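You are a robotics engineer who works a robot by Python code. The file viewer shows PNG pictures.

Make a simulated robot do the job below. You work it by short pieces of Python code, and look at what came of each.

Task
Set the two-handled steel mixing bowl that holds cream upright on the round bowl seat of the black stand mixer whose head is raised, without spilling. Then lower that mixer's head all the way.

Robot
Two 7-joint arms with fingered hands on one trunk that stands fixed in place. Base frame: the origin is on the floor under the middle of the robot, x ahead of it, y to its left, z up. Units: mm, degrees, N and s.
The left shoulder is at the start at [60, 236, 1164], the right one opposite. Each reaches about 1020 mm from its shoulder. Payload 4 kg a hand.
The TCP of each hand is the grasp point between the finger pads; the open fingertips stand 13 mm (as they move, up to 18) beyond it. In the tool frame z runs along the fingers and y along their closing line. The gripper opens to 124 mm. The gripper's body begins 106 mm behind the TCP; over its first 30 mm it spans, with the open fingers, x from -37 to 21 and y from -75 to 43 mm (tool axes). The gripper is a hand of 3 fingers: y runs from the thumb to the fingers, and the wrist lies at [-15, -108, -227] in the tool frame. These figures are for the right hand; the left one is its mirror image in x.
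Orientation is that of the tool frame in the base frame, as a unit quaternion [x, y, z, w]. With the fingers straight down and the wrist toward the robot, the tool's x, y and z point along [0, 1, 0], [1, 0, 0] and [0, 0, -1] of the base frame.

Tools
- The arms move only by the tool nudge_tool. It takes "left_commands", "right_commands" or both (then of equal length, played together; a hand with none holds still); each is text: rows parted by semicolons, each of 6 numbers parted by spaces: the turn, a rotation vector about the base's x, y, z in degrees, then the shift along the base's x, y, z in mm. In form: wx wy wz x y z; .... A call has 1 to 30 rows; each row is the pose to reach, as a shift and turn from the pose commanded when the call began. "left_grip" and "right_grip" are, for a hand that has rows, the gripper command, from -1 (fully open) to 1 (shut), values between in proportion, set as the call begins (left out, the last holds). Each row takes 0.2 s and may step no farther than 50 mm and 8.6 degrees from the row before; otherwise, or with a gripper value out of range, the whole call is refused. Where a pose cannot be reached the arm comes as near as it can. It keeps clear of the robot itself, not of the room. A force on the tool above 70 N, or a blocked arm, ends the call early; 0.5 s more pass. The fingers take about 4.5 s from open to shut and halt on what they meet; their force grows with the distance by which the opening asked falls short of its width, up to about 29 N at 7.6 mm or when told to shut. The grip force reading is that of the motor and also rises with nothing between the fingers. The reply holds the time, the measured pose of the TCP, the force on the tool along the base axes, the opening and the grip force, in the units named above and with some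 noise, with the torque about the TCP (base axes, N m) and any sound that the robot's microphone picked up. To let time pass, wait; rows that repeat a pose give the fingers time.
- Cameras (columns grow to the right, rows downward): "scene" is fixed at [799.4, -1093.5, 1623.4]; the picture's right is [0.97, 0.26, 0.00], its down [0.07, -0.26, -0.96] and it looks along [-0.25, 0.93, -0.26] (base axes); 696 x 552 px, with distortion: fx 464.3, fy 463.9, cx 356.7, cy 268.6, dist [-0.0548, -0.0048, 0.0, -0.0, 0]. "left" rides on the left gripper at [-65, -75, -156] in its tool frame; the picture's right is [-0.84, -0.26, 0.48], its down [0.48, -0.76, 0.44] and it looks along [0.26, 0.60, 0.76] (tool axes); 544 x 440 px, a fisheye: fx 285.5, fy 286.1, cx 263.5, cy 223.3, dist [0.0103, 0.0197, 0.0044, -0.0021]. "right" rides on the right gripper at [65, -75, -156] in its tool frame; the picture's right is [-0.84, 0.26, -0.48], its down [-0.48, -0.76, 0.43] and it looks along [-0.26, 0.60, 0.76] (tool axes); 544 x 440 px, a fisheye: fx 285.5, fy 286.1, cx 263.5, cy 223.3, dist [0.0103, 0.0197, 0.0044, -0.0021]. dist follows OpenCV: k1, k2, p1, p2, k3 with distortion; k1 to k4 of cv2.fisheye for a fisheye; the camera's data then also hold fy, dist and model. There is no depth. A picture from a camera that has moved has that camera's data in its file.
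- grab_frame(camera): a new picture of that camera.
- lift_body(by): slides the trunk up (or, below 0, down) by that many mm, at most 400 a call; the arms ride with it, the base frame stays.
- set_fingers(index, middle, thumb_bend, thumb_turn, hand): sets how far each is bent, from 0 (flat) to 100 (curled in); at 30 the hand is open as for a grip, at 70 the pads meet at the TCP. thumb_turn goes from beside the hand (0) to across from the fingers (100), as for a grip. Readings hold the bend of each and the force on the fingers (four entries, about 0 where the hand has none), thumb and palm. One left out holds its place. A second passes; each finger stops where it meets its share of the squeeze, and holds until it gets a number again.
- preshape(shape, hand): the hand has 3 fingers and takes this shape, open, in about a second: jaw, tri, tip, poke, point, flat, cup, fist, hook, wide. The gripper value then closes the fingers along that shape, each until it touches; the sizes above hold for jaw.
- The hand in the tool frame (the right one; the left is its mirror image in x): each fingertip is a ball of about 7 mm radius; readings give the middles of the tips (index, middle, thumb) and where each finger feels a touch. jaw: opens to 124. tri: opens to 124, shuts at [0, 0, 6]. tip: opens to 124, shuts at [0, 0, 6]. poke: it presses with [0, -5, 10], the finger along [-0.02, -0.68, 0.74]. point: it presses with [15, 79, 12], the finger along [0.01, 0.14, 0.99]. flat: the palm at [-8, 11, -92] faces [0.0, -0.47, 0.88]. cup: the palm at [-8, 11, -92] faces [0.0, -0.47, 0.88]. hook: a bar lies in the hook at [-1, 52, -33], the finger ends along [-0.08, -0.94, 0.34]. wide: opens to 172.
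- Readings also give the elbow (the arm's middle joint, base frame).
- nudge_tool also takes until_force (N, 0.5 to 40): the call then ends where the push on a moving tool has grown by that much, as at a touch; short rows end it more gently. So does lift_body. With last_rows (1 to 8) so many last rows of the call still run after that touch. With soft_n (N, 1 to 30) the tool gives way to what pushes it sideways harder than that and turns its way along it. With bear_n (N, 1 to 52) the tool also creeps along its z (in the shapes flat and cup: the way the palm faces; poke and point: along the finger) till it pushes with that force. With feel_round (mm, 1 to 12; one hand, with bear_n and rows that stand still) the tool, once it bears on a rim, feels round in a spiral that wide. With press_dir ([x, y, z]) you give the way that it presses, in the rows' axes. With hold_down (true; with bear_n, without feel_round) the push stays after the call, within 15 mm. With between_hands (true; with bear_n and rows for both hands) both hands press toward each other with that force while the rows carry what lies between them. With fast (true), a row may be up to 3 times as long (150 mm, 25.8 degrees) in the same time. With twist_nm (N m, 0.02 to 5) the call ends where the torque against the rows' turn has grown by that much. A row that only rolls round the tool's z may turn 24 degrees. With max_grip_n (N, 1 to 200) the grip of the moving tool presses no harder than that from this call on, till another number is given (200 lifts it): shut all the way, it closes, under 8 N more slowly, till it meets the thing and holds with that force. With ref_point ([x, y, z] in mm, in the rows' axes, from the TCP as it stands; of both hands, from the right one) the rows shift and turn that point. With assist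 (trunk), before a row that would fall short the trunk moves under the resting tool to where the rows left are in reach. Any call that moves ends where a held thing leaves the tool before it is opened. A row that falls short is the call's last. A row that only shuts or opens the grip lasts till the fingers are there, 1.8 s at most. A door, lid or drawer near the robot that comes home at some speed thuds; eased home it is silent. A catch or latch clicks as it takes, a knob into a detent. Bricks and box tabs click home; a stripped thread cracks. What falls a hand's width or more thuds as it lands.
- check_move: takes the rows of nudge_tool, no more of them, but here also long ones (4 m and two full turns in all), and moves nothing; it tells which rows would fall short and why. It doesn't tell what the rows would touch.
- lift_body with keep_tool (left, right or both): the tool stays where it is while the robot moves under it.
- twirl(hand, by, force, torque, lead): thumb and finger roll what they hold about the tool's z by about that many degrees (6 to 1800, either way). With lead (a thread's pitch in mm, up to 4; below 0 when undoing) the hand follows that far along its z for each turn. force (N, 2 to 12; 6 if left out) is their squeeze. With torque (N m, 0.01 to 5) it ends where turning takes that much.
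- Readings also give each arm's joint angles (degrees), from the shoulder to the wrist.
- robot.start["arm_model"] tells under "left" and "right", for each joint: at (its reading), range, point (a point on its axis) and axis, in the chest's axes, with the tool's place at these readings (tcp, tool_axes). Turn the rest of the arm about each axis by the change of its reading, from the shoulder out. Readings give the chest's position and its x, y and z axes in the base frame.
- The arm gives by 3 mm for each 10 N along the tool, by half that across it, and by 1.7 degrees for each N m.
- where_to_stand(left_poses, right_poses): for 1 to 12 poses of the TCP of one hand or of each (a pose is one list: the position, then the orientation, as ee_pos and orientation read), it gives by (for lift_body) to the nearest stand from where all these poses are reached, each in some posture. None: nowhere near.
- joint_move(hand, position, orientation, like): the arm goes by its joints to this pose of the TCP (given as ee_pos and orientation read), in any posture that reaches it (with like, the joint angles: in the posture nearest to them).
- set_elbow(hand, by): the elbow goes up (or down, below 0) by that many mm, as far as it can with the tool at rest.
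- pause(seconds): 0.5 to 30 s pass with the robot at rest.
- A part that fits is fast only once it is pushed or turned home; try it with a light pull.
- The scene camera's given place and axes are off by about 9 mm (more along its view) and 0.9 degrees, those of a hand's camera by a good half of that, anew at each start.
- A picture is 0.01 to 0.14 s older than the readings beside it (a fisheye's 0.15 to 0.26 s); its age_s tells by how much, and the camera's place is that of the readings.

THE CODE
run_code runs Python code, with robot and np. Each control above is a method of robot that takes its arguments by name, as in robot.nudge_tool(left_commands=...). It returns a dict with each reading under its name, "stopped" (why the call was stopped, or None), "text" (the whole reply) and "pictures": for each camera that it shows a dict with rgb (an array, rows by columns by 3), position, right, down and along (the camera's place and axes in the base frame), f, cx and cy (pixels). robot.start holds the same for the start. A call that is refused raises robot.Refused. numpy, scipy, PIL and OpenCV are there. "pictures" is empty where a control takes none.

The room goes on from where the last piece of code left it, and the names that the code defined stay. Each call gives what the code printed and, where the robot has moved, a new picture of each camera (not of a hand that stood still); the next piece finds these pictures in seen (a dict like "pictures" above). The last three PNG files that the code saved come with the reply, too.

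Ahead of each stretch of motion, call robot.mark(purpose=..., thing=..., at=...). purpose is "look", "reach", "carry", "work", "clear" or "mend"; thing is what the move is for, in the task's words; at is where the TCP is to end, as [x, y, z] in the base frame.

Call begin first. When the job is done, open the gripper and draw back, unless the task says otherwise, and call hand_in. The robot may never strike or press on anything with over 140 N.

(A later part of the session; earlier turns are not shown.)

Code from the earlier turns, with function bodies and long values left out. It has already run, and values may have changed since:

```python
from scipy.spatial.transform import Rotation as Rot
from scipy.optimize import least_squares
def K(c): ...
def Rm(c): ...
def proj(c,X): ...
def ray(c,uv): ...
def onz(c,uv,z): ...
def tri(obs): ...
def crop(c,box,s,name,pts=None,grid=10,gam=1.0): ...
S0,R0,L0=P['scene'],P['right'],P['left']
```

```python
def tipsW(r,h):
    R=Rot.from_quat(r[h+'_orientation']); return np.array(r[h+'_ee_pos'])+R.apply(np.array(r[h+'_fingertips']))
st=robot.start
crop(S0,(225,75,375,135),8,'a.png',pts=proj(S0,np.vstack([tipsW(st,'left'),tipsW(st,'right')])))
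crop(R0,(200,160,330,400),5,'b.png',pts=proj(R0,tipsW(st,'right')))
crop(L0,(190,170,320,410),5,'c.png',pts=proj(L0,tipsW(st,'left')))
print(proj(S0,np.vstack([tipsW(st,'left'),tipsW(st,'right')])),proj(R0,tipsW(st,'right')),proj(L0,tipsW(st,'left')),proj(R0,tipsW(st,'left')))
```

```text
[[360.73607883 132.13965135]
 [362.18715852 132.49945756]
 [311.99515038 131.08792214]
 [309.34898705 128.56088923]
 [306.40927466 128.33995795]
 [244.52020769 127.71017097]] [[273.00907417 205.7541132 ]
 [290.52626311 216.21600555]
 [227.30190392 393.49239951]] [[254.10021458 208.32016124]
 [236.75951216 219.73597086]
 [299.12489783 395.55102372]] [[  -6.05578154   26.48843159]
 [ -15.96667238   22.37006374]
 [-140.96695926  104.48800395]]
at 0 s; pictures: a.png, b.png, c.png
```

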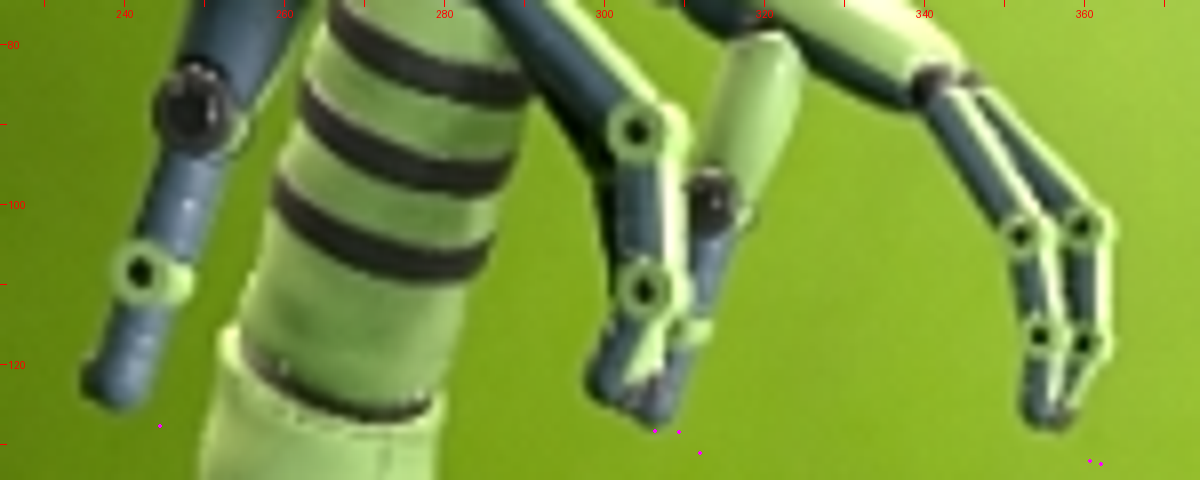

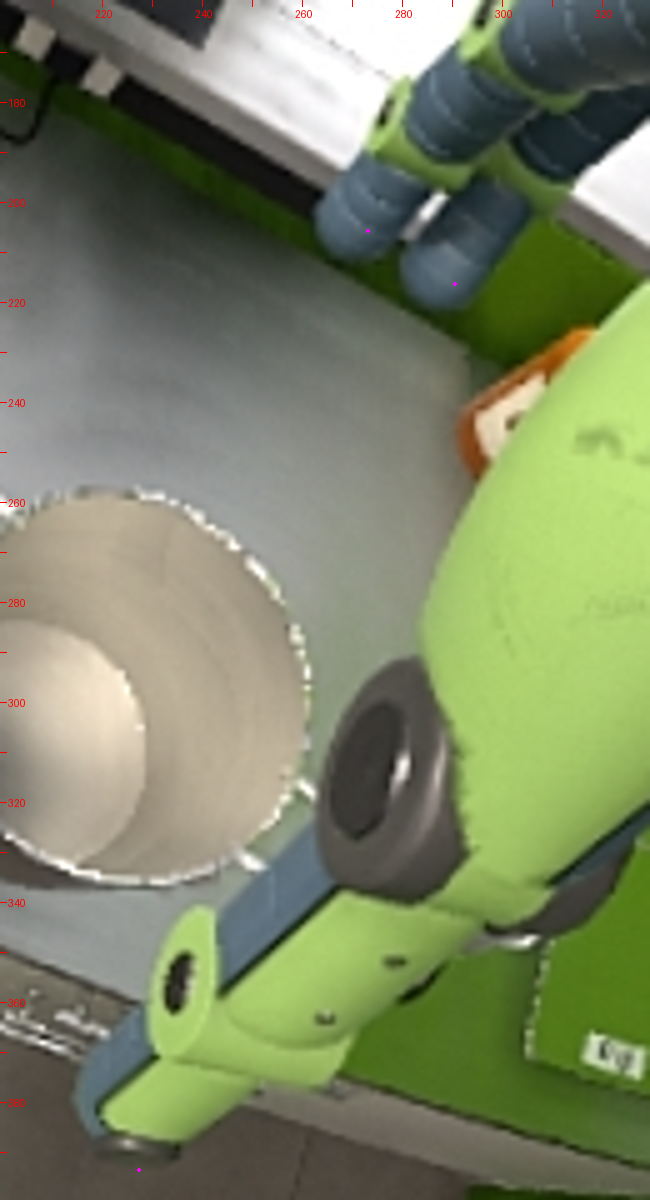

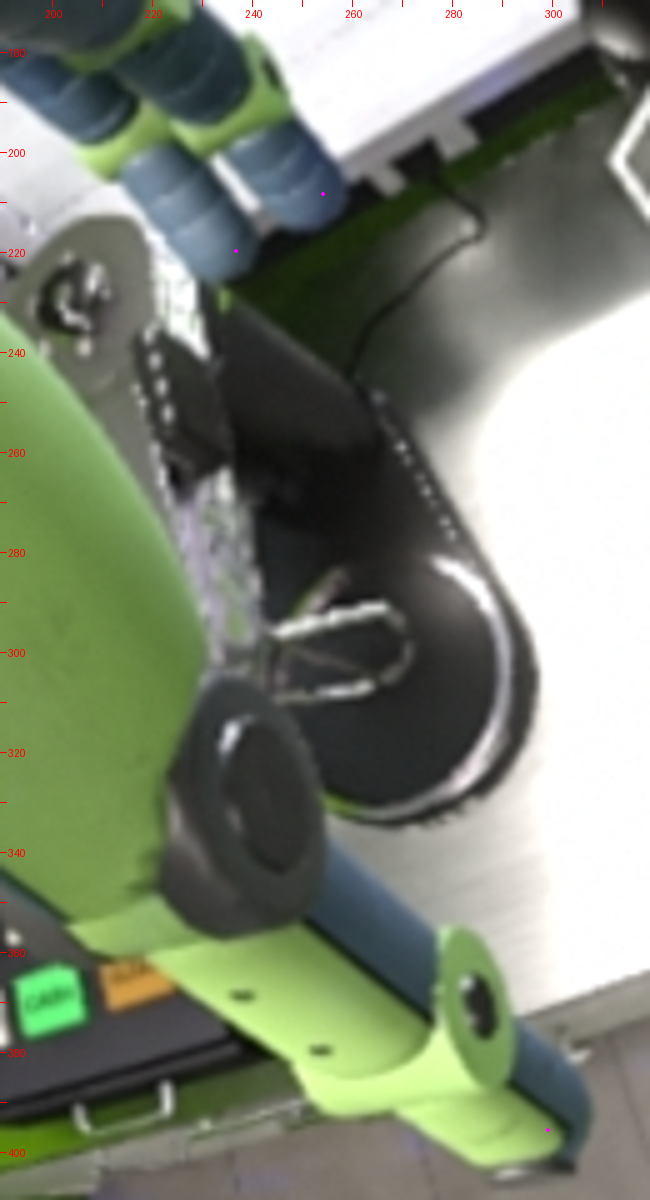

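```python
crop(S0,(535,230,665,500),4,'a.png')
crop(R0,(175,50,305,180),7,'b.png')
crop(L0,(275,30,455,150),6,'c.png')
```

```text
at 0 s; pictures: a.png, b.png, c.png
```

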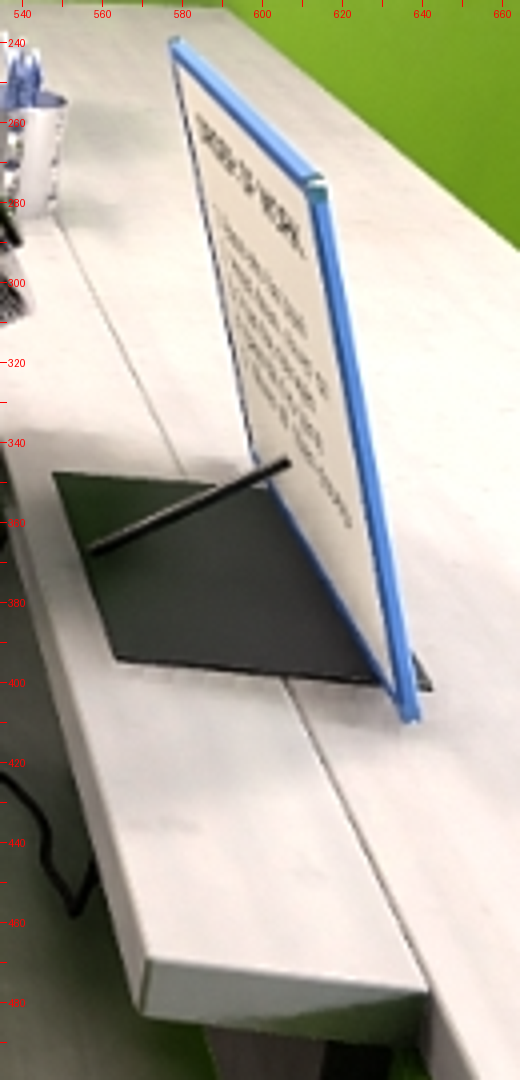

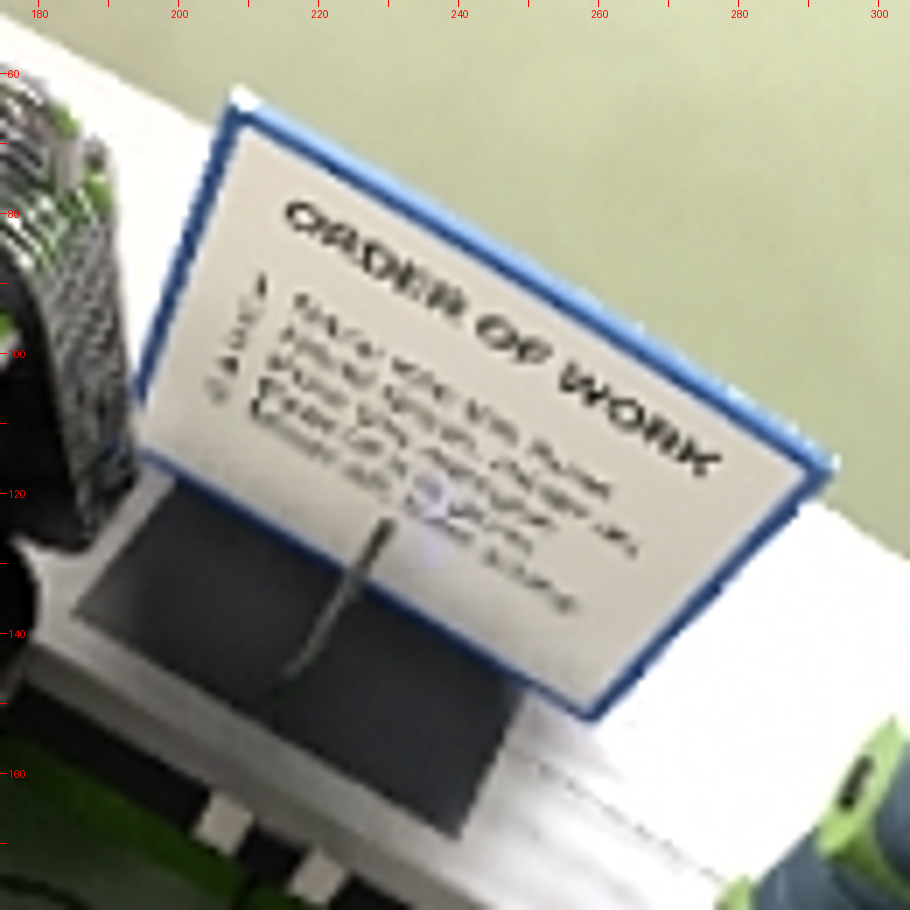

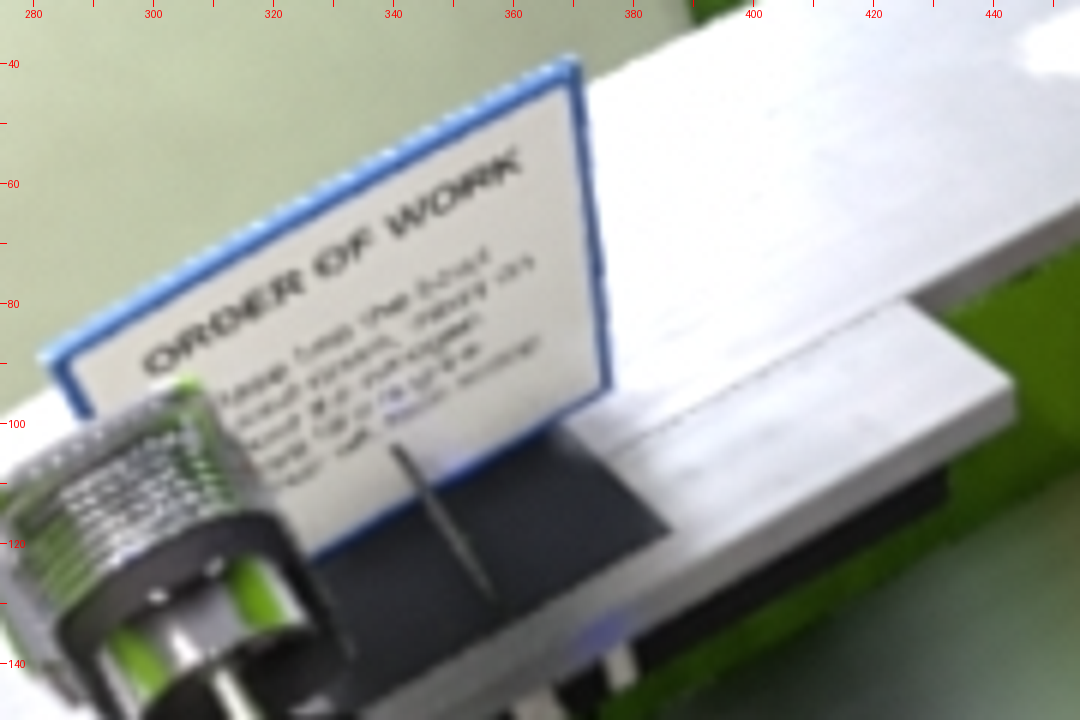

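```python
def px(box,s,pts): 
    a=np.atleast_2d(np.array(pts,float)); return a/s-0.5+np.array(box[:2])
def p1(box,s,p): return px(box,s,[p])[0]
cams={'S':S0,'R':R0,'L':L0}
pts={
'signTL':{'S':p1((535,230),4,(174,40)),'R':p1((175,50),7,(236,96)),'L':p1((275,30),6,(42,358))},
'signTR':{'S':p1((535,230),4,(318,182)),'R':p1((175,50),7,(835,463)),'L':p1((275,30),6,(576,59))},
'signBR':{'S':p1((535,230),4,(408,720)),'R':p1((175,50),7,(592,723)),'L':p1((275,30),6,(610,391))},
'footR':{'S':p1((535,230),4,(116,659)),'R':p1((175,50),7,(457,840)),'L':p1((275,30),6,(674,531))},
'footL':{'S':p1((535,230),4,(52,472)),'R':p1((175,50),7,(70,612))},
'rod':{'S':p1((535,230),4,(290,462)),'R':p1((175,50),7,(388,520)),'L':p1((275,30),6,(395,444))},
'shelf':{'S':p1((535,230),4,(148,957)),'L':p1((275,30),6,(1014,383))},
'shelf2':{'S':p1((535,230),4,(428,992)),'L':p1((275,30),6,(903,295))},
'hub':{'S':p1((390,175),7,(540,416)),'R':p1((85,40),7,(512,425)),'L':p1((260,80),7,(360,435))},
'fork':{'S':p1((390,175),7,(345,527)),'R':p1((85,40),7,(372,624)),'L':p1((260,80),7,(487,660))},
'btip':{'S':p1((390,175),7,(50,694)),'R':p1((85,40),7,(143,980)),'L':p1((260,80),7,(692,1055))},
'bl1':{'R':p1((85,40),7,(163,630)),'L':p1((260,80),7,(372,855))},
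'br1':{'R':p1((85,40),7,(455,808)),'L':p1((260,80),7,(715,675))},
'bl2':{'R':p1((85,40),7,(84,803)),'L':p1((260,80),7,(490,1020))},
'br2':{'R':p1((85,40),7,(325,965)),'L':p1((260,80),7,(780,868))},
'hL':{'R':p1((85,40),7,(495,75)),'L':p1((260,80),7,(100,235))},
'hR':{'S':p1((390,175),7,(522,66)),'R':p1((85,40),7,(690,190)),'L':p1((260,80),7,(322,103))},
'bh1a':{'R':p1((165,240),9,(340,205)),'L':p1((440,140),9,(205,510))},
'bh1b':{'R':p1((165,240),9,(222,342)),'L':p1((440,140),9,(285,686))},
'bh1m':{'S':p1((275,360),7,(732,118)),'R':p1((165,240),9,(205,200)),'L':p1((440,140),9,(142,625))},
'bh2a':{'S':p1((275,360),7,(375,575)),'R':p1((165,240),9,(845,682))},
'bh2b':{'S':p1((275,360),7,(182,498)),'R':p1((165,240),9,(738,812))},
}
circ={
'rim':{'S':px((275,360),7,[(105,320),(130,425),(230,490),(330,530),(480,542),(600,537),(740,490),(830,430),(885,320),(850,235),(780,175),(600,118),(500,110),(400,120),(230,178),(150,240)]),
 'R':px((165,240),9,[(500,163),(590,172),(670,208),(780,305),(850,425),(868,500),(866,620),(820,740),(700,838),(590,865),(470,853),(350,800),(262,708),(205,570),(197,480),(225,350),(300,235),(400,180)]),
 'L':px((440,140),9,[(510,187),(620,203),(710,240),(820,325),(895,460),(908,600),(870,700),(780,800),(660,846),(560,843),(412,790),(300,690),(225,570),(207,460),(225,360),(290,265),(430,195)])},
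'seat':{'S':px((385,355),8,[(62,225),(100,150),(180,106),(290,91),(400,102),(500,140),(565,190),(588,250),(545,303),(450,345),(330,356),(220,345),(120,305)]),
 'R':px((75,170),10,[(420,234),(540,262),(670,380),(698,490),(670,620),(580,705),(430,738),(300,708),(195,620),(155,490),(185,365),(280,272)]),
 'L':px((325,205),10,[(480,196),(590,230),(680,320),(717,450),(685,585),(580,695),(430,740),(300,715),(205,630),(172,500),(200,370)])}}
fixed=[('S',tipsW(st,'right')[2],p1((225,75),8,(118,385))),('S',tipsW(st,'right')[1],p1((225,75),8,(612,380))),('S',tipsW(st,'left')[2],p1((225,75),8,(655,407))),
 ('S',tipsW(st,'left')[0],p1((225,75),8,(1041,411))),('S',tipsW(st,'left')[1],p1((225,75),8,(1058,412)))]
def adj(c,d):
    c2=dict(c);R=Rot.from_rotvec(np.radians(d[:3]))
    for k in('right','down','along'): c2[k]=R.apply(np.array(c[k],float))
    c2['position']=np.array(c['position'])+d[3:6];return c2
def circres(c,uv,C):
    t=np.linspace(0,2*np.pi,361);X=np.c_[C[0]+C[3]*np.cos(t),C[1]+C[3]*np.sin(t),np.full_like(t,C[2])]
    q=proj(c,X);out=[]
    for p in uv:
        i=np.argmin(np.linalg.norm((q[:-1]+q[1:])/2-p,axis=1));e=q[i+1]-q[i];e/=np.linalg.norm(e);w=p-q[i];out.append(e[0]*w[1]-e[1]*w[0])
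    return np.array(out)
names=list(pts)
X0=[tri([(cams[k],v) for k,v in pts[n].items()])[0] for n in names]
C0=[[530,-300,1120,100],[650,30,950,85]]
def unpack(x):
    cs={k:adj(cams[k],x[6*i:6*i+6]) for i,k in enumerate('SRL')}
    X=x[18:18+3*len(names)].reshape(-1,3);C=x[18+3*len(names):].reshape(-1,4);return cs,X,C
def res(x):
    cs,X,C=unpack(x);r=[x[0:3]/0.55,x[3:6]/6,x[6:9]/0.35,x[9:12]/3,x[12:15]/0.35,x[15:18]/3]
    for n,Xn in zip(names,X):
        for k,v in pts[n].items(): r.append((proj(cs[k],Xn)[0]-v)/0.7)
    for n,Cn in zip(circ,C):
        for k,v in circ[n].items(): r.append(circres(cs[k],v,Cn)/0.7)
    for k,Xf,v in fixed: r.append((proj(cs[k],Xf)[0]-v)/1.0)
    return np.concatenate(r)
sol=least_squares(res,np.r_[np.zeros(18),np.ravel(X0),np.ravel(C0)],loss='soft_l1')
cs,X,C=unpack(sol.x)
np.set_printoptions(precision=1,suppress=True,linewidth=150)
print(np.round(sol.x[:18].reshape(3,6),2).tolist(),sol.cost)
for n,Xn in zip(names,X): print(n,Xn,[(k,proj(cs[k],Xn)[0]-v) for k,v in pts[n].items()])
print(C)
for n,Cn in zip(circ,C):
    for k,v in circ[n].items(): print(n,k,circres(cs[k],v,Cn))
```

```text
[[-0.74, 0.55, -0.81, -2.62, -2.04, -3.36], [-0.07, 0.23, 0.19, -8.54, 0.73, 5.31], [-0.2, -0.09, 0.19, -2.14, -4.26, -6.31]] 30.86322917498019
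signTL [1040.7   36.6 1386.4] [('S', array([-0.1,  0.3])), ('R', array([-0.2, -0.3])), ('L', array([ 0.1, -0.4]))]
signTR [1043.1 -256.7 1387.4] [('S', array([-0.2,  0.2])), ('R', array([0.2, 0.2])), ('L', array([-0.6, -0.3]))]
signBR [1119.  -255.6 1129.5] [('S', array([-0.1,  0.1])), ('R', array([-0.1, -0. ])), ('L', array([-0.1, -0.3]))]
footR [ 994.8 -219.6 1126.7] [('S', array([-0.1,  0.1])), ('R', array([-0.1, -0.1])), ('L', array([ 0.1, -0.2]))]
footL [ 993.2   -2.7 1126.9] [('S', array([-0.,  0.])), ('R', array([ 0. , -0.1]))]
rod [1093.1 -110.7 1192.8] [('S', array([ 0. , -0.1])), ('R', array([0.2, 0.3])), ('L', array([-0.2,  0.2]))]
shelf [ 971.7 -442.9 1123.8] [('S', array([-0.,  0.])), ('L', array([-0., -0.]))]
shelf2 [1073.3 -444.6 1124.4] [('S', array([ 0.1, -0.1])), ('L', array([0.3, 0.4]))]
hub [ 788.9   50.1 1388.9] [('S', array([ 1. , -0.7])), ('R', array([-0.3, -0. ])), ('L', array([0.7, 0.3]))]
fork [ 725.    52.1 1345.5] [('S', array([ 1.9, -0.7])), ('R', array([-0.3,  0.2])), ('L', array([0.5, 0.2]))]
btip [ 616.    56.1 1274.9] [('S', array([ 1. , -0.5])), ('R', array([-0. ,  0.4])), ('L', array([0.1, 0.2]))]
bl1 [ 697.9  111.2 1327. ] [('R', array([ 0.2, -0.2])), ('L', array([0.1, 0.2]))]
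br1 [ 693.2   -3.6 1328.3] [('R', array([-0.1,  0.1])), ('L', array([-0. , -0.1]))]
bl2 [ 648.8  104.  1294.1] [('R', array([-0.,  0.])), ('L', array([-0., -0.]))]
br2 [ 645.     7.3 1293.3] [('R', array([ 0.3, -0.5])), ('L', array([0.2, 0.6]))]
hL [ 776.8   83.5 1509.1] [('R', array([-0. ,  0.1])), ('L', array([-0. , -0.1]))]
hR [ 774.9   17.  1509.9] [('S', array([-0.3,  0.8])), ('R', array([ 0.1, -1. ])), ('L', array([ 0.1, -0. ]))]
bh1a [ 634.2 -237.7 1116.1] [('R', array([-0.2,  0.3])), ('L', array([-0.1, -0.3]))]
bh1b [ 574.5 -221.4 1122.5] [('R', array([-0.3,  0.5])), ('L', array([-0.2, -0.6]))]
bh1m [ 617.  -200.6 1112.7] [('S', array([-0.6,  0.1])), ('R', array([-0.2,  0.1])), ('L', array([-0.5, -0.7]))]
bh2a [ 575.  -440.3 1109.8] [('S', array([-0.5,  0.1])), ('R', array([-0. , -1.7]))]
bh2b [ 517.5 -420.8 1109.7] [('S', array([ 0., -0.])), ('R', array([0., 0.]))]
[[ 577.2 -330.7 1120.3  108.1]
 [ 695.5   51.3  969.5   89.2]]
rim S [ 0.2  1.  -0.3  0.3 -0.3  0.5 -0.  -0.1  0.  -0.3  0.   0.2  0.5  0.3 -0.2 -0.4]
rim R [-0.   0.3  0.  -0.3 -0.1 -0.1 -0.1  0.3 -0.3 -0.6 -0.4  0.4  0.5  0.  -0.2 -0.4  0.3 -0. ]
rim L [-0.1 -0.1  0.1  0.4  0.  -0.1 -0.6  0.1  0.5  0.1 -0.1 -0.7 -0.1 -0.1  0.2  0.2 -0. ]
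seat S [-0.1 -0.6  0.2  0.4  0.4 -0.1 -0.   0.6 -0.4 -0.2 -0.1  0.5  0.7]
seat R [ 0.2 -0.1 -0.1 -0.2  0.5  0.3 -0.3 -0.1  0.3  0.   0.2  0.1]
seat L [ 0.5  0.2 -0.4 -0.5 -0.1 -0.1 -0.1  0.3  0.1 -0.8 -0.7]
at 0 s; pictures: none, as the robot has not moved
```

```python
Sc,Rc,Lc=cs['S'],cs['R'],cs['L']
def circle(cx,cy,z,r,n=60):
    t=np.linspace(0,2*np.pi,n,endpoint=False);return np.c_[cx+r*np.cos(t),cy+r*np.sin(t),np.full(n,z)]
foot=px((275,360),7,[(228,925),(260,980),(330,1028),(420,1055),(500,1061),(580,1052),(660,1025),(725,985),(765,935)])
s=least_squares(lambda x:circres(Sc,foot,[577.2+x[2],-330.7,x[0],x[1]]),[920,80,0]);print('foot',s.x,s.fun)
cream_R=px((165,240),9,[(235,425),(330,396),(430,412),(530,490),(575,600),(565,710),(490,810)])
cream_L=px((440,140),9,[(285,630),(350,572),(440,553),(540,580),(620,650),(672,740),(675,815)])
s=least_squares(lambda x:np.r_[circres(Rc,cream_R,x),circres(Lc,cream_L,x)],[577,-330,950,80]);print('cream',s.x,s.fun)
colS=px((380,170),5,[(497,680),(530,652),(600,645),(660,652),(545,712),(620,726),(690,722)])
colR=px((85,40),7,[(402,630),(440,575),(520,553),(620,595),(665,670),(630,735),(540,750),(450,715)])
s=least_squares(lambda x:np.r_[circres(Rc,colR,x),circres(Sc,colS,x)],[880,50,1190,60]);print('col',s.x,s.fun)
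seatfloor=px((385,355),8,[(110,190),(160,150),(230,135),(300,130),(380,138),(470,165),(540,210)])
s=least_squares(lambda x:circres(Sc,seatfloor,[695.5,51.3,x[0],x[1]]),[955,86]);print('seatfloor',s.x,s.fun)
# head outline on its near side
def ony(c,uv,y):
    v=ray(c,uv);return c['position']+v*(y-c['position'][1])/v[1]
for n,p in dict(rearbot=(965,975),reartop=(1060,930),frontbot=(512,185),fronttop=(620,160),knob1=(975,705),knob2=(1050,810),disp1=(815,460),disp2=(920,610)).items(): print(n,ony(Sc,p1((390,175),7,p),5),ony(Sc,p1((390,175),7,p),50))
jug=px((230,490),7,[(245,400),(290,310),(400,232),(510,208),(620,230),(720,300),(750,400)])
for z in (1050,1100,1150,1200):
    s=least_squares(lambda x:circres(Sc,jug,[x[0],x[1],z,x[2]]),[560,-600,55]);print('jug',z,s.x,np.abs(s.fun).max())
print('counter edge',[onz(Sc,p,921) for p in [(264,525),(283,490),(352,362)]],[onz(Lc,p,921) for p in [(310,370),(420,318),(500,263)]])
```

```text
foot [936.3  85.3  -1.9] [-0.3  0.4  0.2 -0.1 -0.2 -0.1 -0.   0.3 -0.1]
cream [ 573.9 -329.2  951.1   80.5] [ 0.3  0.   0.1  0.2  0.   0.   0.2 -0.8  0.1  0.3  0.1 -0.5  0.1 -0.2]
col [ 882.2   46.1 1206.8   55.9] [ 0.2 -0.3 -0.  -0.6 -0.   0.2 -0.3 -0.3  0.   0.   0.4  0.6  0.2  0.3  0.3]
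seatfloor [959.5  81. ] [-0.6  0.4 -0.1 -0.1 -0.1 -0.   0.5]
rearbot [ 940.1    5.  1207.1] [ 945.9   50.  1190.2]
reartop [ 969.4    5.  1225.8] [ 976.5   50.  1209.6]
frontbot [ 774.2    5.  1473.8] [ 773.3   50.  1467.9]
fronttop [ 808.6    5.  1482.9] [ 809.1   50.  1477.3]
knob1 [ 934.9    5.  1303.6] [ 940.6   50.  1290.6]
knob2 [ 962.2    5.  1268.3] [ 969.    50.  1253.9]
disp1 [ 877.2    5.  1385.1] [ 880.5   50.  1375.4]
disp2 [ 914.6    5.  1335.5] [ 919.4   50.  1323.8]
jug 1050 [ 584.  -609.3   52.8] 0.5362338802377328
jug 1100 [ 150.4 1097.4 1781.6] 15.148784986655969
jug 1150 [-1382.4  4648.5  5683.7] 17.78532769054832
jug 1200 [ -46.  1158.2 1995.4] 17.662529937843384
counter edge [array([ 451.4, -467.8,  921. ]), array([ 450.8, -372.8,  921. ]), array([447.2, 211.4, 921. ])] [array([436.2, 370.2, 921. ]), array([444.5,   1.6, 921. ]), array([ 463.5, -295.7,  921. ])]
at 0 s; pictures: none, as the robot has not moved
```

```python
def Rtool(az,tilt=0):
    # tool y along azimuth az, z down; tilt>0 leans tool z toward tool y
    a=np.radians(az);y=np.array([np.cos(a),np.sin(a),0]);z=np.array([0,0,-1.]);t=np.radians(tilt)
    z2=z*np.cos(t)+y*np.sin(t);y2=y*np.cos(t)-z*np.sin(t)
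    return Rot.from_matrix(np.c_[np.cross(y2,z2),y2,z2])
def grips(c,az,r=106):
    a=np.radians(az);u=np.array([np.cos(a),np.sin(a),0]);c=np.array(c,float)
    return (c+r*u,Rtool(az+180)),(c-r*u,Rtool(az))
def pl(p): return [float(v) for v in p[0]]+[float(v) for v in p[1].as_quat()]
def cur(r,h): return (np.array(r[h+'_ee_pos'],float),Rot.from_quat(r[h+'_orientation']))
def rows(p0,ps):
    return '; '.join(' '.join('%.2f'%v for v in np.r_[np.degrees((p[1]*p0[1].inv()).as_rotvec()),p[0]-p0[0]]) for p in ps)
way=[grips((577,-331,1190),106),grips((577,-331,1103),106),grips((565,-320,1150),106),grips((530,-100,1150),100),grips((540,51,1150),92),grips((695,51,1150),90),grips((695,51,1125),90)]
print(robot.where_to_stand(left_poses=[pl(w[0]) for w in way],right_poses=[pl(w[1]) for w in way])['text'])
r=robot.check_move(left_commands=rows(cur(st,'left'),[w[0] for w in way]),right_commands=rows(cur(st,'right'),[w[1] for w in way]))
print(r['text'],r.keys())
for z in (1080,1110,1140,1170):
    c0=onz(Sc,(301,548),z)
    s=least_squares(lambda x:circres(Sc,jug,[x[0],x[1],z,x[2]]),[c0[0],c0[1],50]);print('jug',z,s.x,np.abs(s.fun).max())
print('mixer2 seat',onz(Sc,(432,329),969.5),tri([(Sc,(458.5,255)),(Rc,(46,93)),(Lc,(225,252))]))
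print(ony(Sc,(401,257),370),ony(Sc,(405,252),436))
```

```text
by: 0.0
every row is in reach
left fingertips at the last pose, as now bent (base frame): [[686.0, 88.0, 1121.0], [703.0, 88.0, 1121.0], [694.0, 226.0, 1124.0]]
right fingertips at the last pose, as now bent (base frame): [[685.0, 13.0, 1120.0], [702.0, 13.0, 1120.0], [693.0, -125.0, 1123.0]] dict_keys(['stopped', 'text', 'every row is in reach', 'left fingertips at the last pose, as now bent (base frame)', 'right fingertips at the last pose, as now bent (base frame)', 'pictures'])
jug 1080 [ 595.2 -634.9   50. ] 0.5362338755498147
jug 1110 [ 606.4 -660.4   47.2] 0.5362338781527596
jug 1140 [ 617.6 -686.    44.4] 0.5362338786129116
jug 1170 [ 628.8 -711.6   41.7] 0.5362338582841468
mixer2 seat [682.7 420.1 969.5] (array([ 760.1,  380. , 1247.7]), [array([-0.5,  0.8]), array([-1.5, -0.3]), array([ 0.2, -1.9])])
[ 577.3  370.  1236.9] [ 580.9  436.  1237.9]
at 0 s; pictures: scene
```

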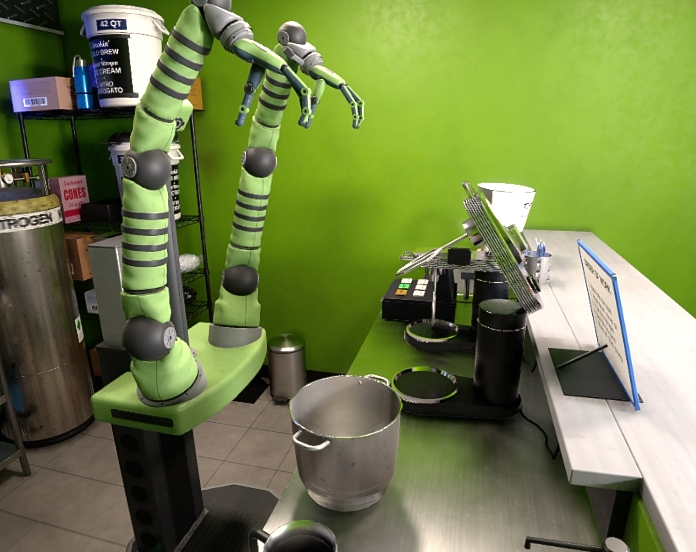

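```python
cmd={h:cur(st,h) for h in('left','right')}
def ease(n,a=0.25):
    t=np.linspace(0,1,2001);v=np.clip(np.minimum(t,1-t)/a,0,1);v=0.5-0.5*np.cos(np.pi*v);s=np.cumsum(v);s/=s[-1]
    return np.interp(np.arange(1,n+1)/n,t,s)
def lerp(p,q,s): return (p[0]+(q[0]-p[0])*s,Rot.from_rotvec((q[1]*p[1].inv()).as_rotvec()*s)*p[1])
def line(p,q,n,a=0.25): return [lerp(p,q,s) for s in ease(n,a)]
last=None
def show(r,hands=('left','right')):
    print('t',r.get('time_s'),'stopped',r['stopped'])
    for l in r['text'].split('\n'):
        if any(l.startswith(h+'_') for h in('left','right')):
            if any(l.startswith(h) for h in hands) and not any(k in l for k in('shape',)): print(l)
        elif not l.startswith(('chest axes','time_s')): print(l)
def go(L=None,R=None,**kw):
    global last
    a={}
    if L: a['left_commands']=rows(cmd['left'],L)
    if R: a['right_commands']=rows(cmd['right'],R)
    r=robot.nudge_tool(**a,**kw);last=r
    for h,p in(('left',L),('right',R)):
        if p: cmd[h]=p[-1] if r['stopped'] is None else cur(r,h)
    return r
hl,hr=grips((577,-331,1175),106)
robot.mark(purpose='reach',thing='two-handled steel mixing bowl',at=[float(v) for v in grips((577,-331,1103),106)[1][0]])
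r=go(line(cmd['left'],hl,20),line(cmd['right'],hr,20),left_grip=0.2,right_grip=0.2)
show(r);print(cmd['left'][0],cmd['right'][0])
```

```text
t 5.4 stopped None
left_ee_pos: [546.2, -228.3, 1173.9]
left_orientation: [0.99, 0.14, -0.002, 0.003]
left_contact_force: [-0.4, -0.3, -0.2]
left_torque: [-0.02, 0.03, -0.01]
left_width: 50.5
left_grip_force: 0.0
left_bend: [54.0, 54.0, 54.0, 100.0]
left_finger forces: [0.1, 0.0, 0.0, 0.1, 0.0, 0.0]
left_fingertips: [[-7.6, 32.2, 4.4], [9.6, 31.9, 5.6], [-0.9, -34.1, 7.0]]
left_joint angles: [-32.7, 42.1, 13.5, 81.7, -5.5, 39.0, -30.3]
left_elbow: [303.5, 170.6, 1474.5]
right_ee_pos: [604.0, -433.1, 1175.0]
right_orientation: [-0.137, 0.991, 0.001, -0.001]
right_contact_force: [0.0, 0.5, 0.1]
right_torque: [0.0, 0.02, 0.0]
right_width: 49.8
right_grip_force: 0.1
right_bend: [54.0, 54.0, 54.0, 100.0]
right_finger forces: [0.0, 0.0, 0.1, 0.0, 0.0, 0.0]
right_fingertips: [[8.4, 32.4, 5.1], [-8.8, 32.1, 4.5], [-0.2, -33.0, 7.4]]
right_joint angles: [42.9, 38.1, 46.6, 62.6, -11.3, 99.4, -105.6]
right_elbow: [273.9, -489.4, 1389.4]
left joints allow a turn about the tool's z of: [80.0, -150.0]
right joints allow a turn about the tool's z of: [280.0, -20.0]
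trunk travel left (down, up): [-527.0, 63.0]
chest position: [3.2, -1.5, 1164.7]
[ 547.8 -229.1 1175. ] [ 606.2 -432.9 1175. ]
at 5 s; pictures: scene, right, left
```

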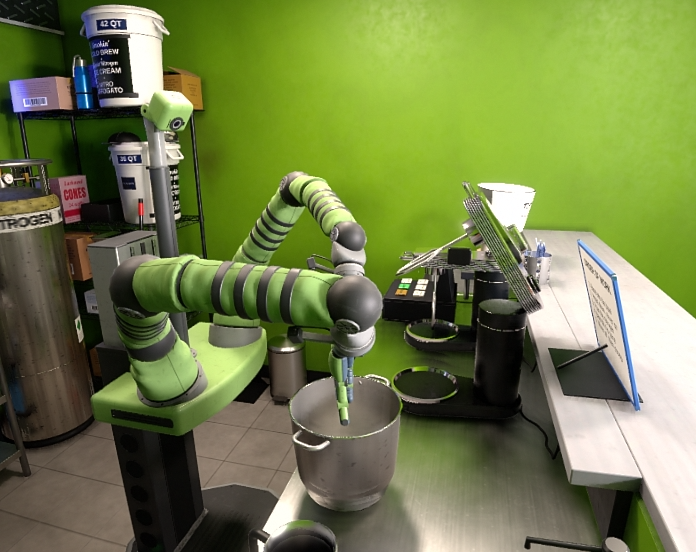

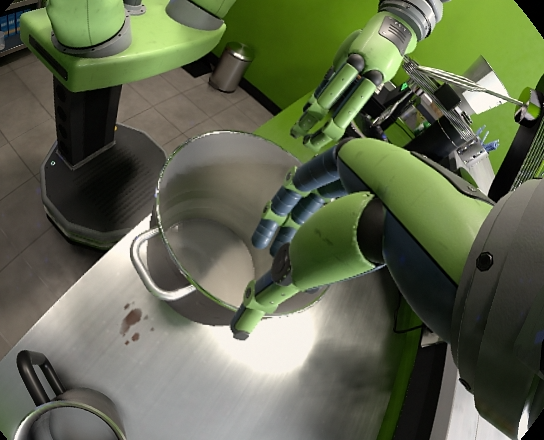

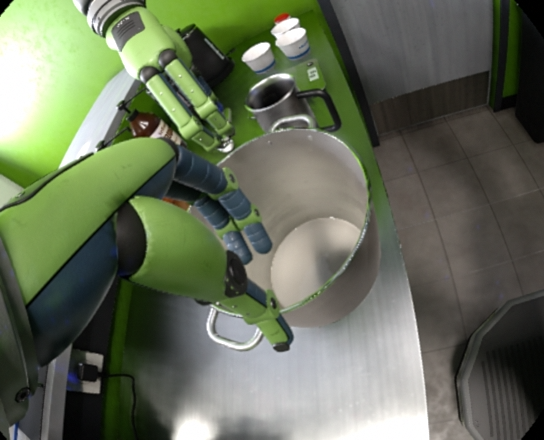

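```python
R1,L1,S1=seen['right'],seen['left'],seen['scene'];r1=last
rim=circle(*C[0],n=48)
crop(R1,(120,115,340,345),5,'a.png',pts=proj(R1,rim))
crop(L1,(180,105,390,360),5,'b.png',pts=proj(L1,rim))
crop(S1,(280,340,420,520),6,'c.png',pts=proj(Sc,np.vstack([tipsW(r1,'left'),tipsW(r1,'right')])))
```

```text
at 5 s; pictures: a.png, b.png, c.png
```

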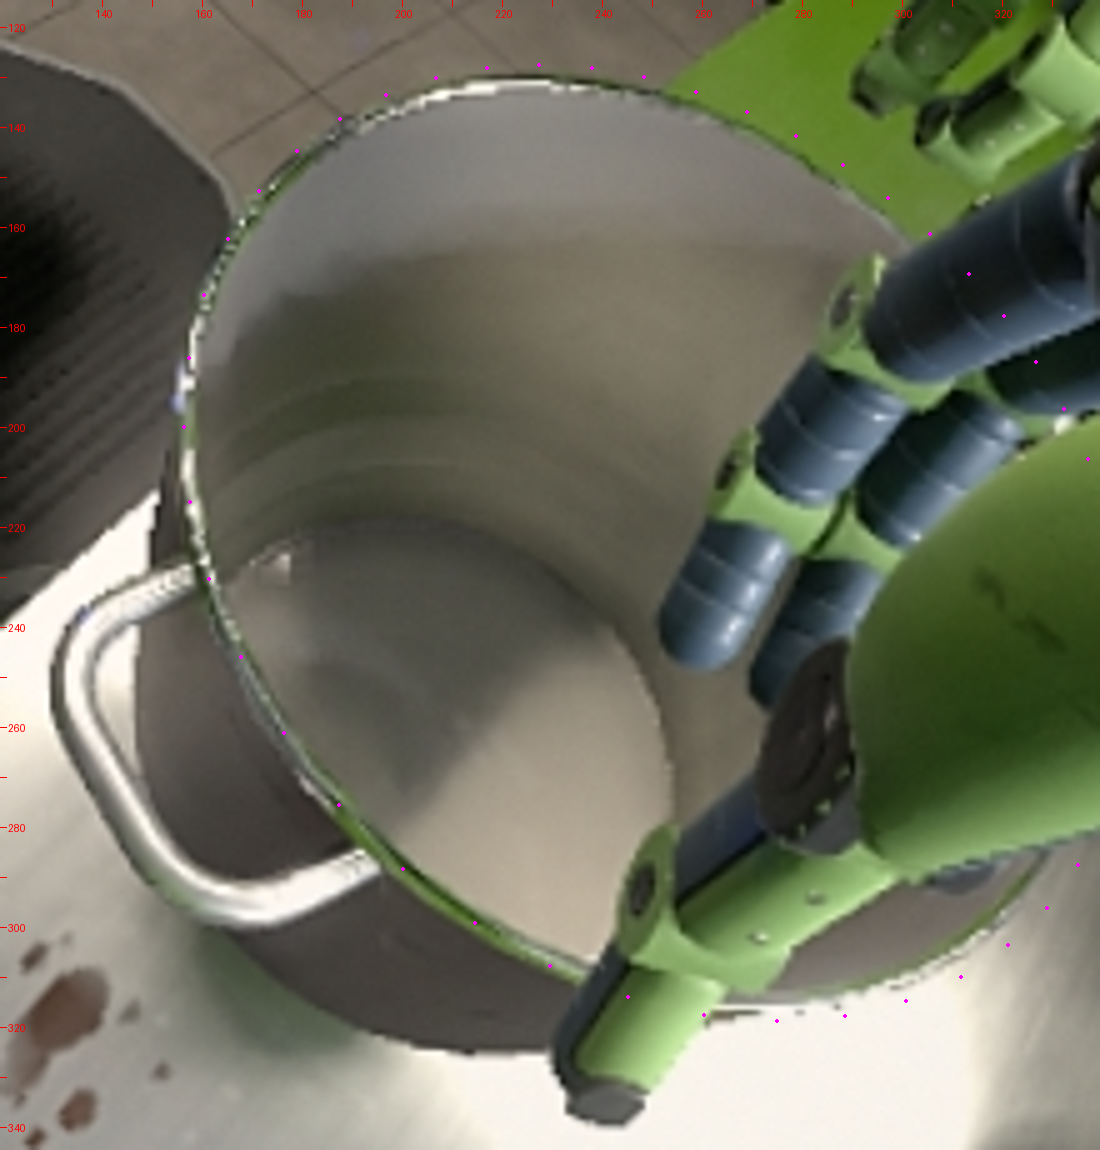

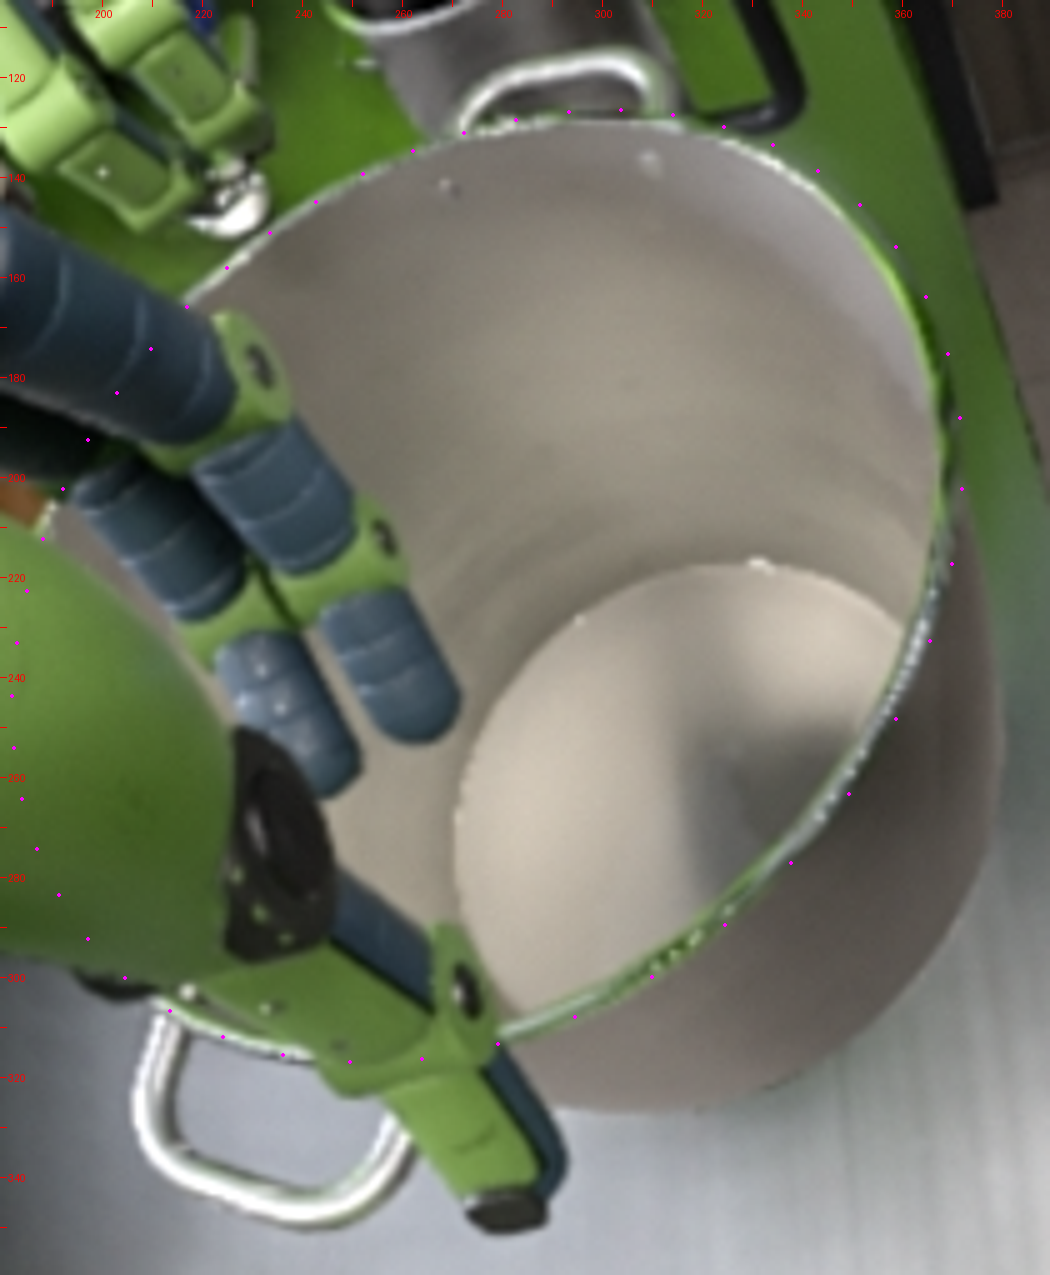

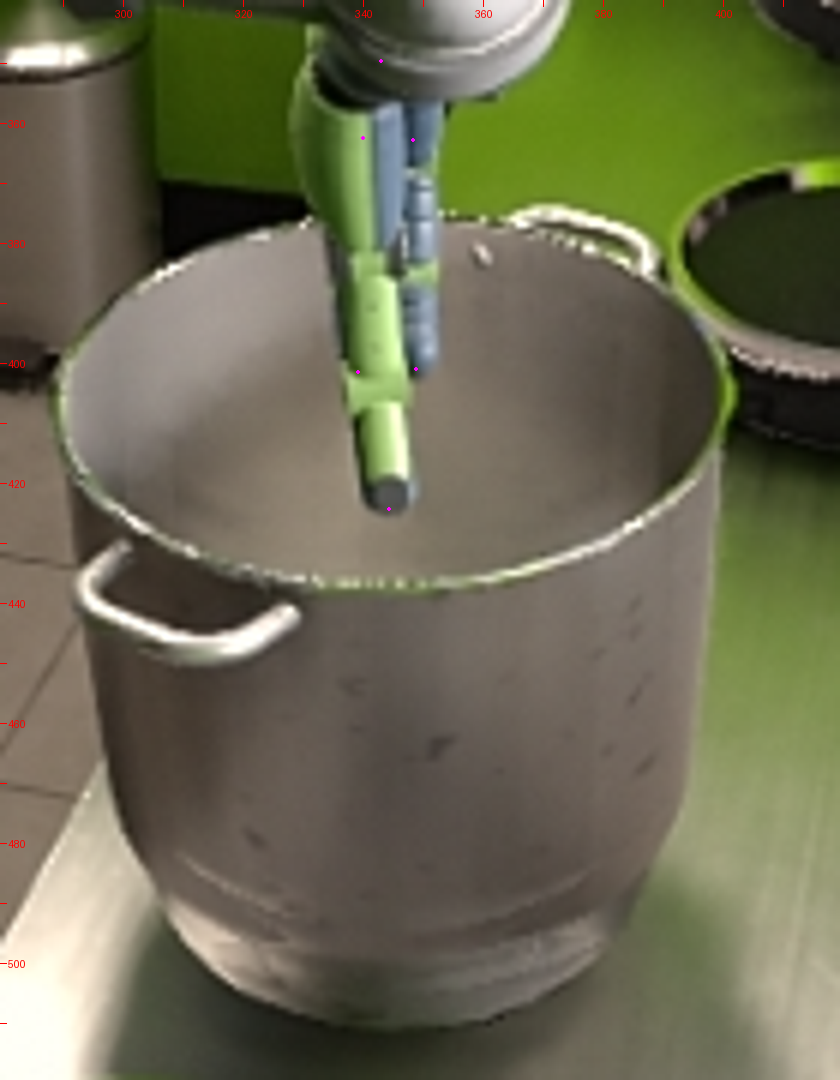

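```python
cams.update({'R1':R1,'L1':L1})
circ['rim']['R1']=px((120,115),5,[(530,85),(650,93),(780,145),(880,218),(420,99),(330,142),(245,220),(200,320),(187,450),(203,560),(250,680),(340,808),(440,900),(550,965),(790,1004),(900,982),(990,915)])
circ['rim']['L1']=px((180,105),5,[(205,288),(260,240),(350,180),(450,138),(560,119),(680,123),(780,165),(860,235),(920,340),(943,470),(925,620),(870,740),(780,860),(660,967),(550,1020),(280,1052),(200,1025)])
pts['bh2a'].update({'R1':p1((120,115),5,(378,866))})
pts['bh2b'].update({'R1':p1((120,115),5,(205,575))})
pts['rivet1']={'L1':p1((180,105),5,(447,186))}
del pts['rivet1']
def adjc(c,d):
    M=Rm(c).T
    return adj(c,np.r_[M@d[:3],M@d[3:6]])
fixed.append(('S',tipsW(r1,'right')[1],p1((280,340),6,(421,362))))
def BA(init=None):
    global names
    names=list(pts);hk=[k for k in cams if k!='S']
    X0=[tri([(cams[k],v) for k,v in pts[n].items()])[0] for n in names]
    C0=[Cinit[n] for n in circ];nc=18+6*len(hk)
    def unpack(x):
        cs={'S':adj(cams['S'],x[:6])}
        for i,k in enumerate(hk): cs[k]=adjc(cams[k],(x[6:12] if k[0]=='R' else x[12:18])+x[18+6*i:24+6*i])
        return cs,x[nc:nc+3*len(names)].reshape(-1,3),x[nc+3*len(names):].reshape(-1,4)
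    def res(x):
        cs,X,C=unpack(x);r=[x[0:3]/0.55,x[3:6]/6,x[6:9]/0.35,x[9:12]/3,x[12:15]/0.35,x[15:18]/3,x[18:nc]/np.tile([.15,.15,.15,1,1,1],len(hk))]
        def rob(e): return np.sign(e)*np.sqrt(2*(np.sqrt(1+e*e)-1)+1e-12)
        for n,Xn in zip(names,X):
            for k,v in pts[n].items(): r.append(rob((proj(cs[k],Xn)[0]-v)/(2.0 if n.startswith('bh') else 0.8)))
        for n,Cn in zip(circ,C):
            for k,v in circ[n].items(): r.append(rob(circres(cs[k],v,Cn)/0.8))
        for k,Xf,v in fixed: r.append((proj(cs[k],Xf)[0]-v)/1.5)
        return np.concatenate(r)
    sol=least_squares(res,np.r_[np.zeros(nc),np.ravel(X0),np.ravel(C0)])
    cs,X,C=unpack(sol.x);return sol,cs,dict(zip(names,X)),dict(zip(circ,C))
Cinit={'rim':[577,-331,1120,108],'seat':[695,51,969,89]}
sol,cs,XX,CC=BA()
print(np.round(sol.x[:18].reshape(3,6),2).tolist(),sol.cost);print(CC);print({k:XX[k] for k in('hub','btip','hL','hR','bh2a','bh2b','bh1a','bh1b')})
for n in circ:
    for k,v in circ[n].items(): print(n,k,circres(cs[k],v,CC[n]))
Sc=cs['S']
s=least_squares(lambda x:circres(Sc,foot,[CC['rim'][0]+x[2],CC['rim'][1],x[0],x[1]]),[920,80,0]);print('foot',s.x,s.fun)
```

```text
[[-0.7, 0.65, -0.8, 0.21, -7.68, -5.44], [-0.3, -0.27, -0.21, 2.17, 0.61, -8.78], [-0.19, 0.03, -0.09, 4.03, -0.08, -0.21]] 37.099601516762505
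{'rim': array([ 577.5, -331.5, 1115.8,  108.7]), 'seat': array([696.3,  53.9, 963.9,  89.9])}
{'hub': array([ 791.8,   51.3, 1386.7]), 'btip': array([ 617.6,   57.9, 1271.9]), 'hL': array([ 781.3,   85. , 1507.5]), 'hR': array([ 777.6,   17.7, 1509. ]), 'bh2a': array([ 576.4, -439.5, 1105.5]), 'bh2b': array([ 519.2, -420.7, 1105.3]), 'bh1a': array([ 634.5, -237.6, 1112.6]), 'bh1b': array([ 574.5, -221.1, 1119.2])}
rim S [ 0.1  0.8 -0.5  0.2 -0.4  0.4 -0.   0.   0.2 -0.1  0.3  0.4  0.7  0.5  0.  -0.3]
rim R [ 0.2  0.5  0.2 -0.3 -0.  -0.1 -0.   0.3 -0.4 -0.7 -0.6  0.3  0.3 -0.  -0.2 -0.3  0.5  0.2]
rim L [-0.1 -0.1  0.1  0.5  0.3  0.2 -0.3  0.3  0.6  0.2 -0.1 -0.7 -0.1 -0.   0.2  0.2 -0.1]
rim R1 [-0.7  0.7  0.6 -0.3 -0.3 -0.3  0.6  0.1 -0.4 -0.2  0.   0.1  0.4  0.7 -0.5  0.2 -1.7]
rim L1 [-0.1  0.   0.4  0.4 -0.1  0.5 -0.3 -0.9 -0.9 -0.4  0.8  0.4  0.2  0.9 -0.2 -0.5 -0.8]
seat S [-0.1 -0.6  0.3  0.4  0.4 -0.1 -0.   0.6 -0.3 -0.2 -0.1  0.5  0.7]
seat R [ 0.1 -0.1 -0.1 -0.2  0.6  0.3 -0.4 -0.2  0.1 -0.1  0.1  0. ]
seat L [ 0.4  0.1 -0.4 -0.4 -0.1  0.   0.   0.4  0.2 -0.7 -0.7]
foot [931.1  85.8  -1.8] [-0.3  0.4  0.2 -0.1 -0.2 -0.1 -0.   0.3 -0.1]
at 5 s; pictures: none, as the robot has not moved
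```

```python
bc=np.array([579,-331.5,1098.]);baz=106;br=106.5
gl,gr=grips(bc,baz,br)
r=go(line(cmd['left'],gl,6,0.4),line(cmd['right'],gr,6,0.4))
print(r['stopped'],r['left_contact_force'],r['right_contact_force'],r['left_finger forces'],r['right_finger forces'])
if r['stopped'] is None and max(np.linalg.norm(r['left_contact_force']),np.linalg.norm(r['right_contact_force']))<4:
    r=go([gl]*2,[gr]*2,left_grip=1,right_grip=1)
show(r)
```

```text
None [-0.7, -0.6, 0.3] [-0.7, -0.5, 0.3] [0.0, 0.0, 0.0, 0.0, 0.0, 0.1] [0.0, 0.1, 0.1, 0.0, 0.0, 0.0]
t 9.9 stopped None
left_ee_pos: [548.5, -228.5, 1097.6]
left_orientation: [0.99, 0.14, 0.0, 0.011]
left_contact_force: [-1.8, 6.7, 0.0]
left_mean force: [-0.48, 1.4, 0.41]
left_torque: [-0.66, -0.22, -0.03]
left_width: 9.1
left_grip_force: 29.2
left_bend: [67.0, 67.0, 67.0, 100.0]
left_finger forces: [18.1, 10.2, 0.0, 0.1, 33.8, 0.0]
left_fingertips: [[-8.6, 10.5, 5.1], [8.7, 11.5, 5.1], [0.1, -7.7, 8.6]]
left_touch: [[-7.9, 7.3, 5.4], [9.3, 7.8, 4.9], [-3.0, 3.7, -17.6]]
left_joint angles: [-29.8, 45.5, 14.1, 88.4, -6.0, 28.4, -32.8]
left_elbow: [324.5, 170.0, 1453.5]
right_ee_pos: [606.4, -433.8, 1097.4]
right_orientation: [-0.138, 0.99, 0.009, -0.002]
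right_contact_force: [1.4, -2.6, 0.9]
right_mean force: [0.32, -1.08, -0.05]
right_torque: [0.71, 0.1, -0.07]
right_width: 11.7
right_grip_force: 28.8
right_bend: [70.0, 70.0, 62.0, 100.0]
right_finger forces: [20.9, 10.1, 0.1, 0.1, 34.3, 0.0]
right_fingertips: [[10.4, 4.9, 3.7], [-10.3, 6.3, 4.0], [0.3, -15.1, 8.3]]
right_touch: [[10.8, 1.8, 5.5], [-9.7, 2.3, 4.5], [3.1, -1.7, -17.7]]
right_joint angles: [45.7, 41.5, 45.0, 68.5, -12.4, 91.7, -109.0]
right_elbow: [277.4, -503.9, 1365.7]
left joints allow a turn about the tool's z of: [90.0, -160.0]
right joints allow a turn about the tool's z of: [100.0, -70.0]
trunk travel left (down, up): [-527.0, 63.0]
chest position: [3.1, -1.2, 1164.7]
at 10 s; pictures: scene, right, left
```

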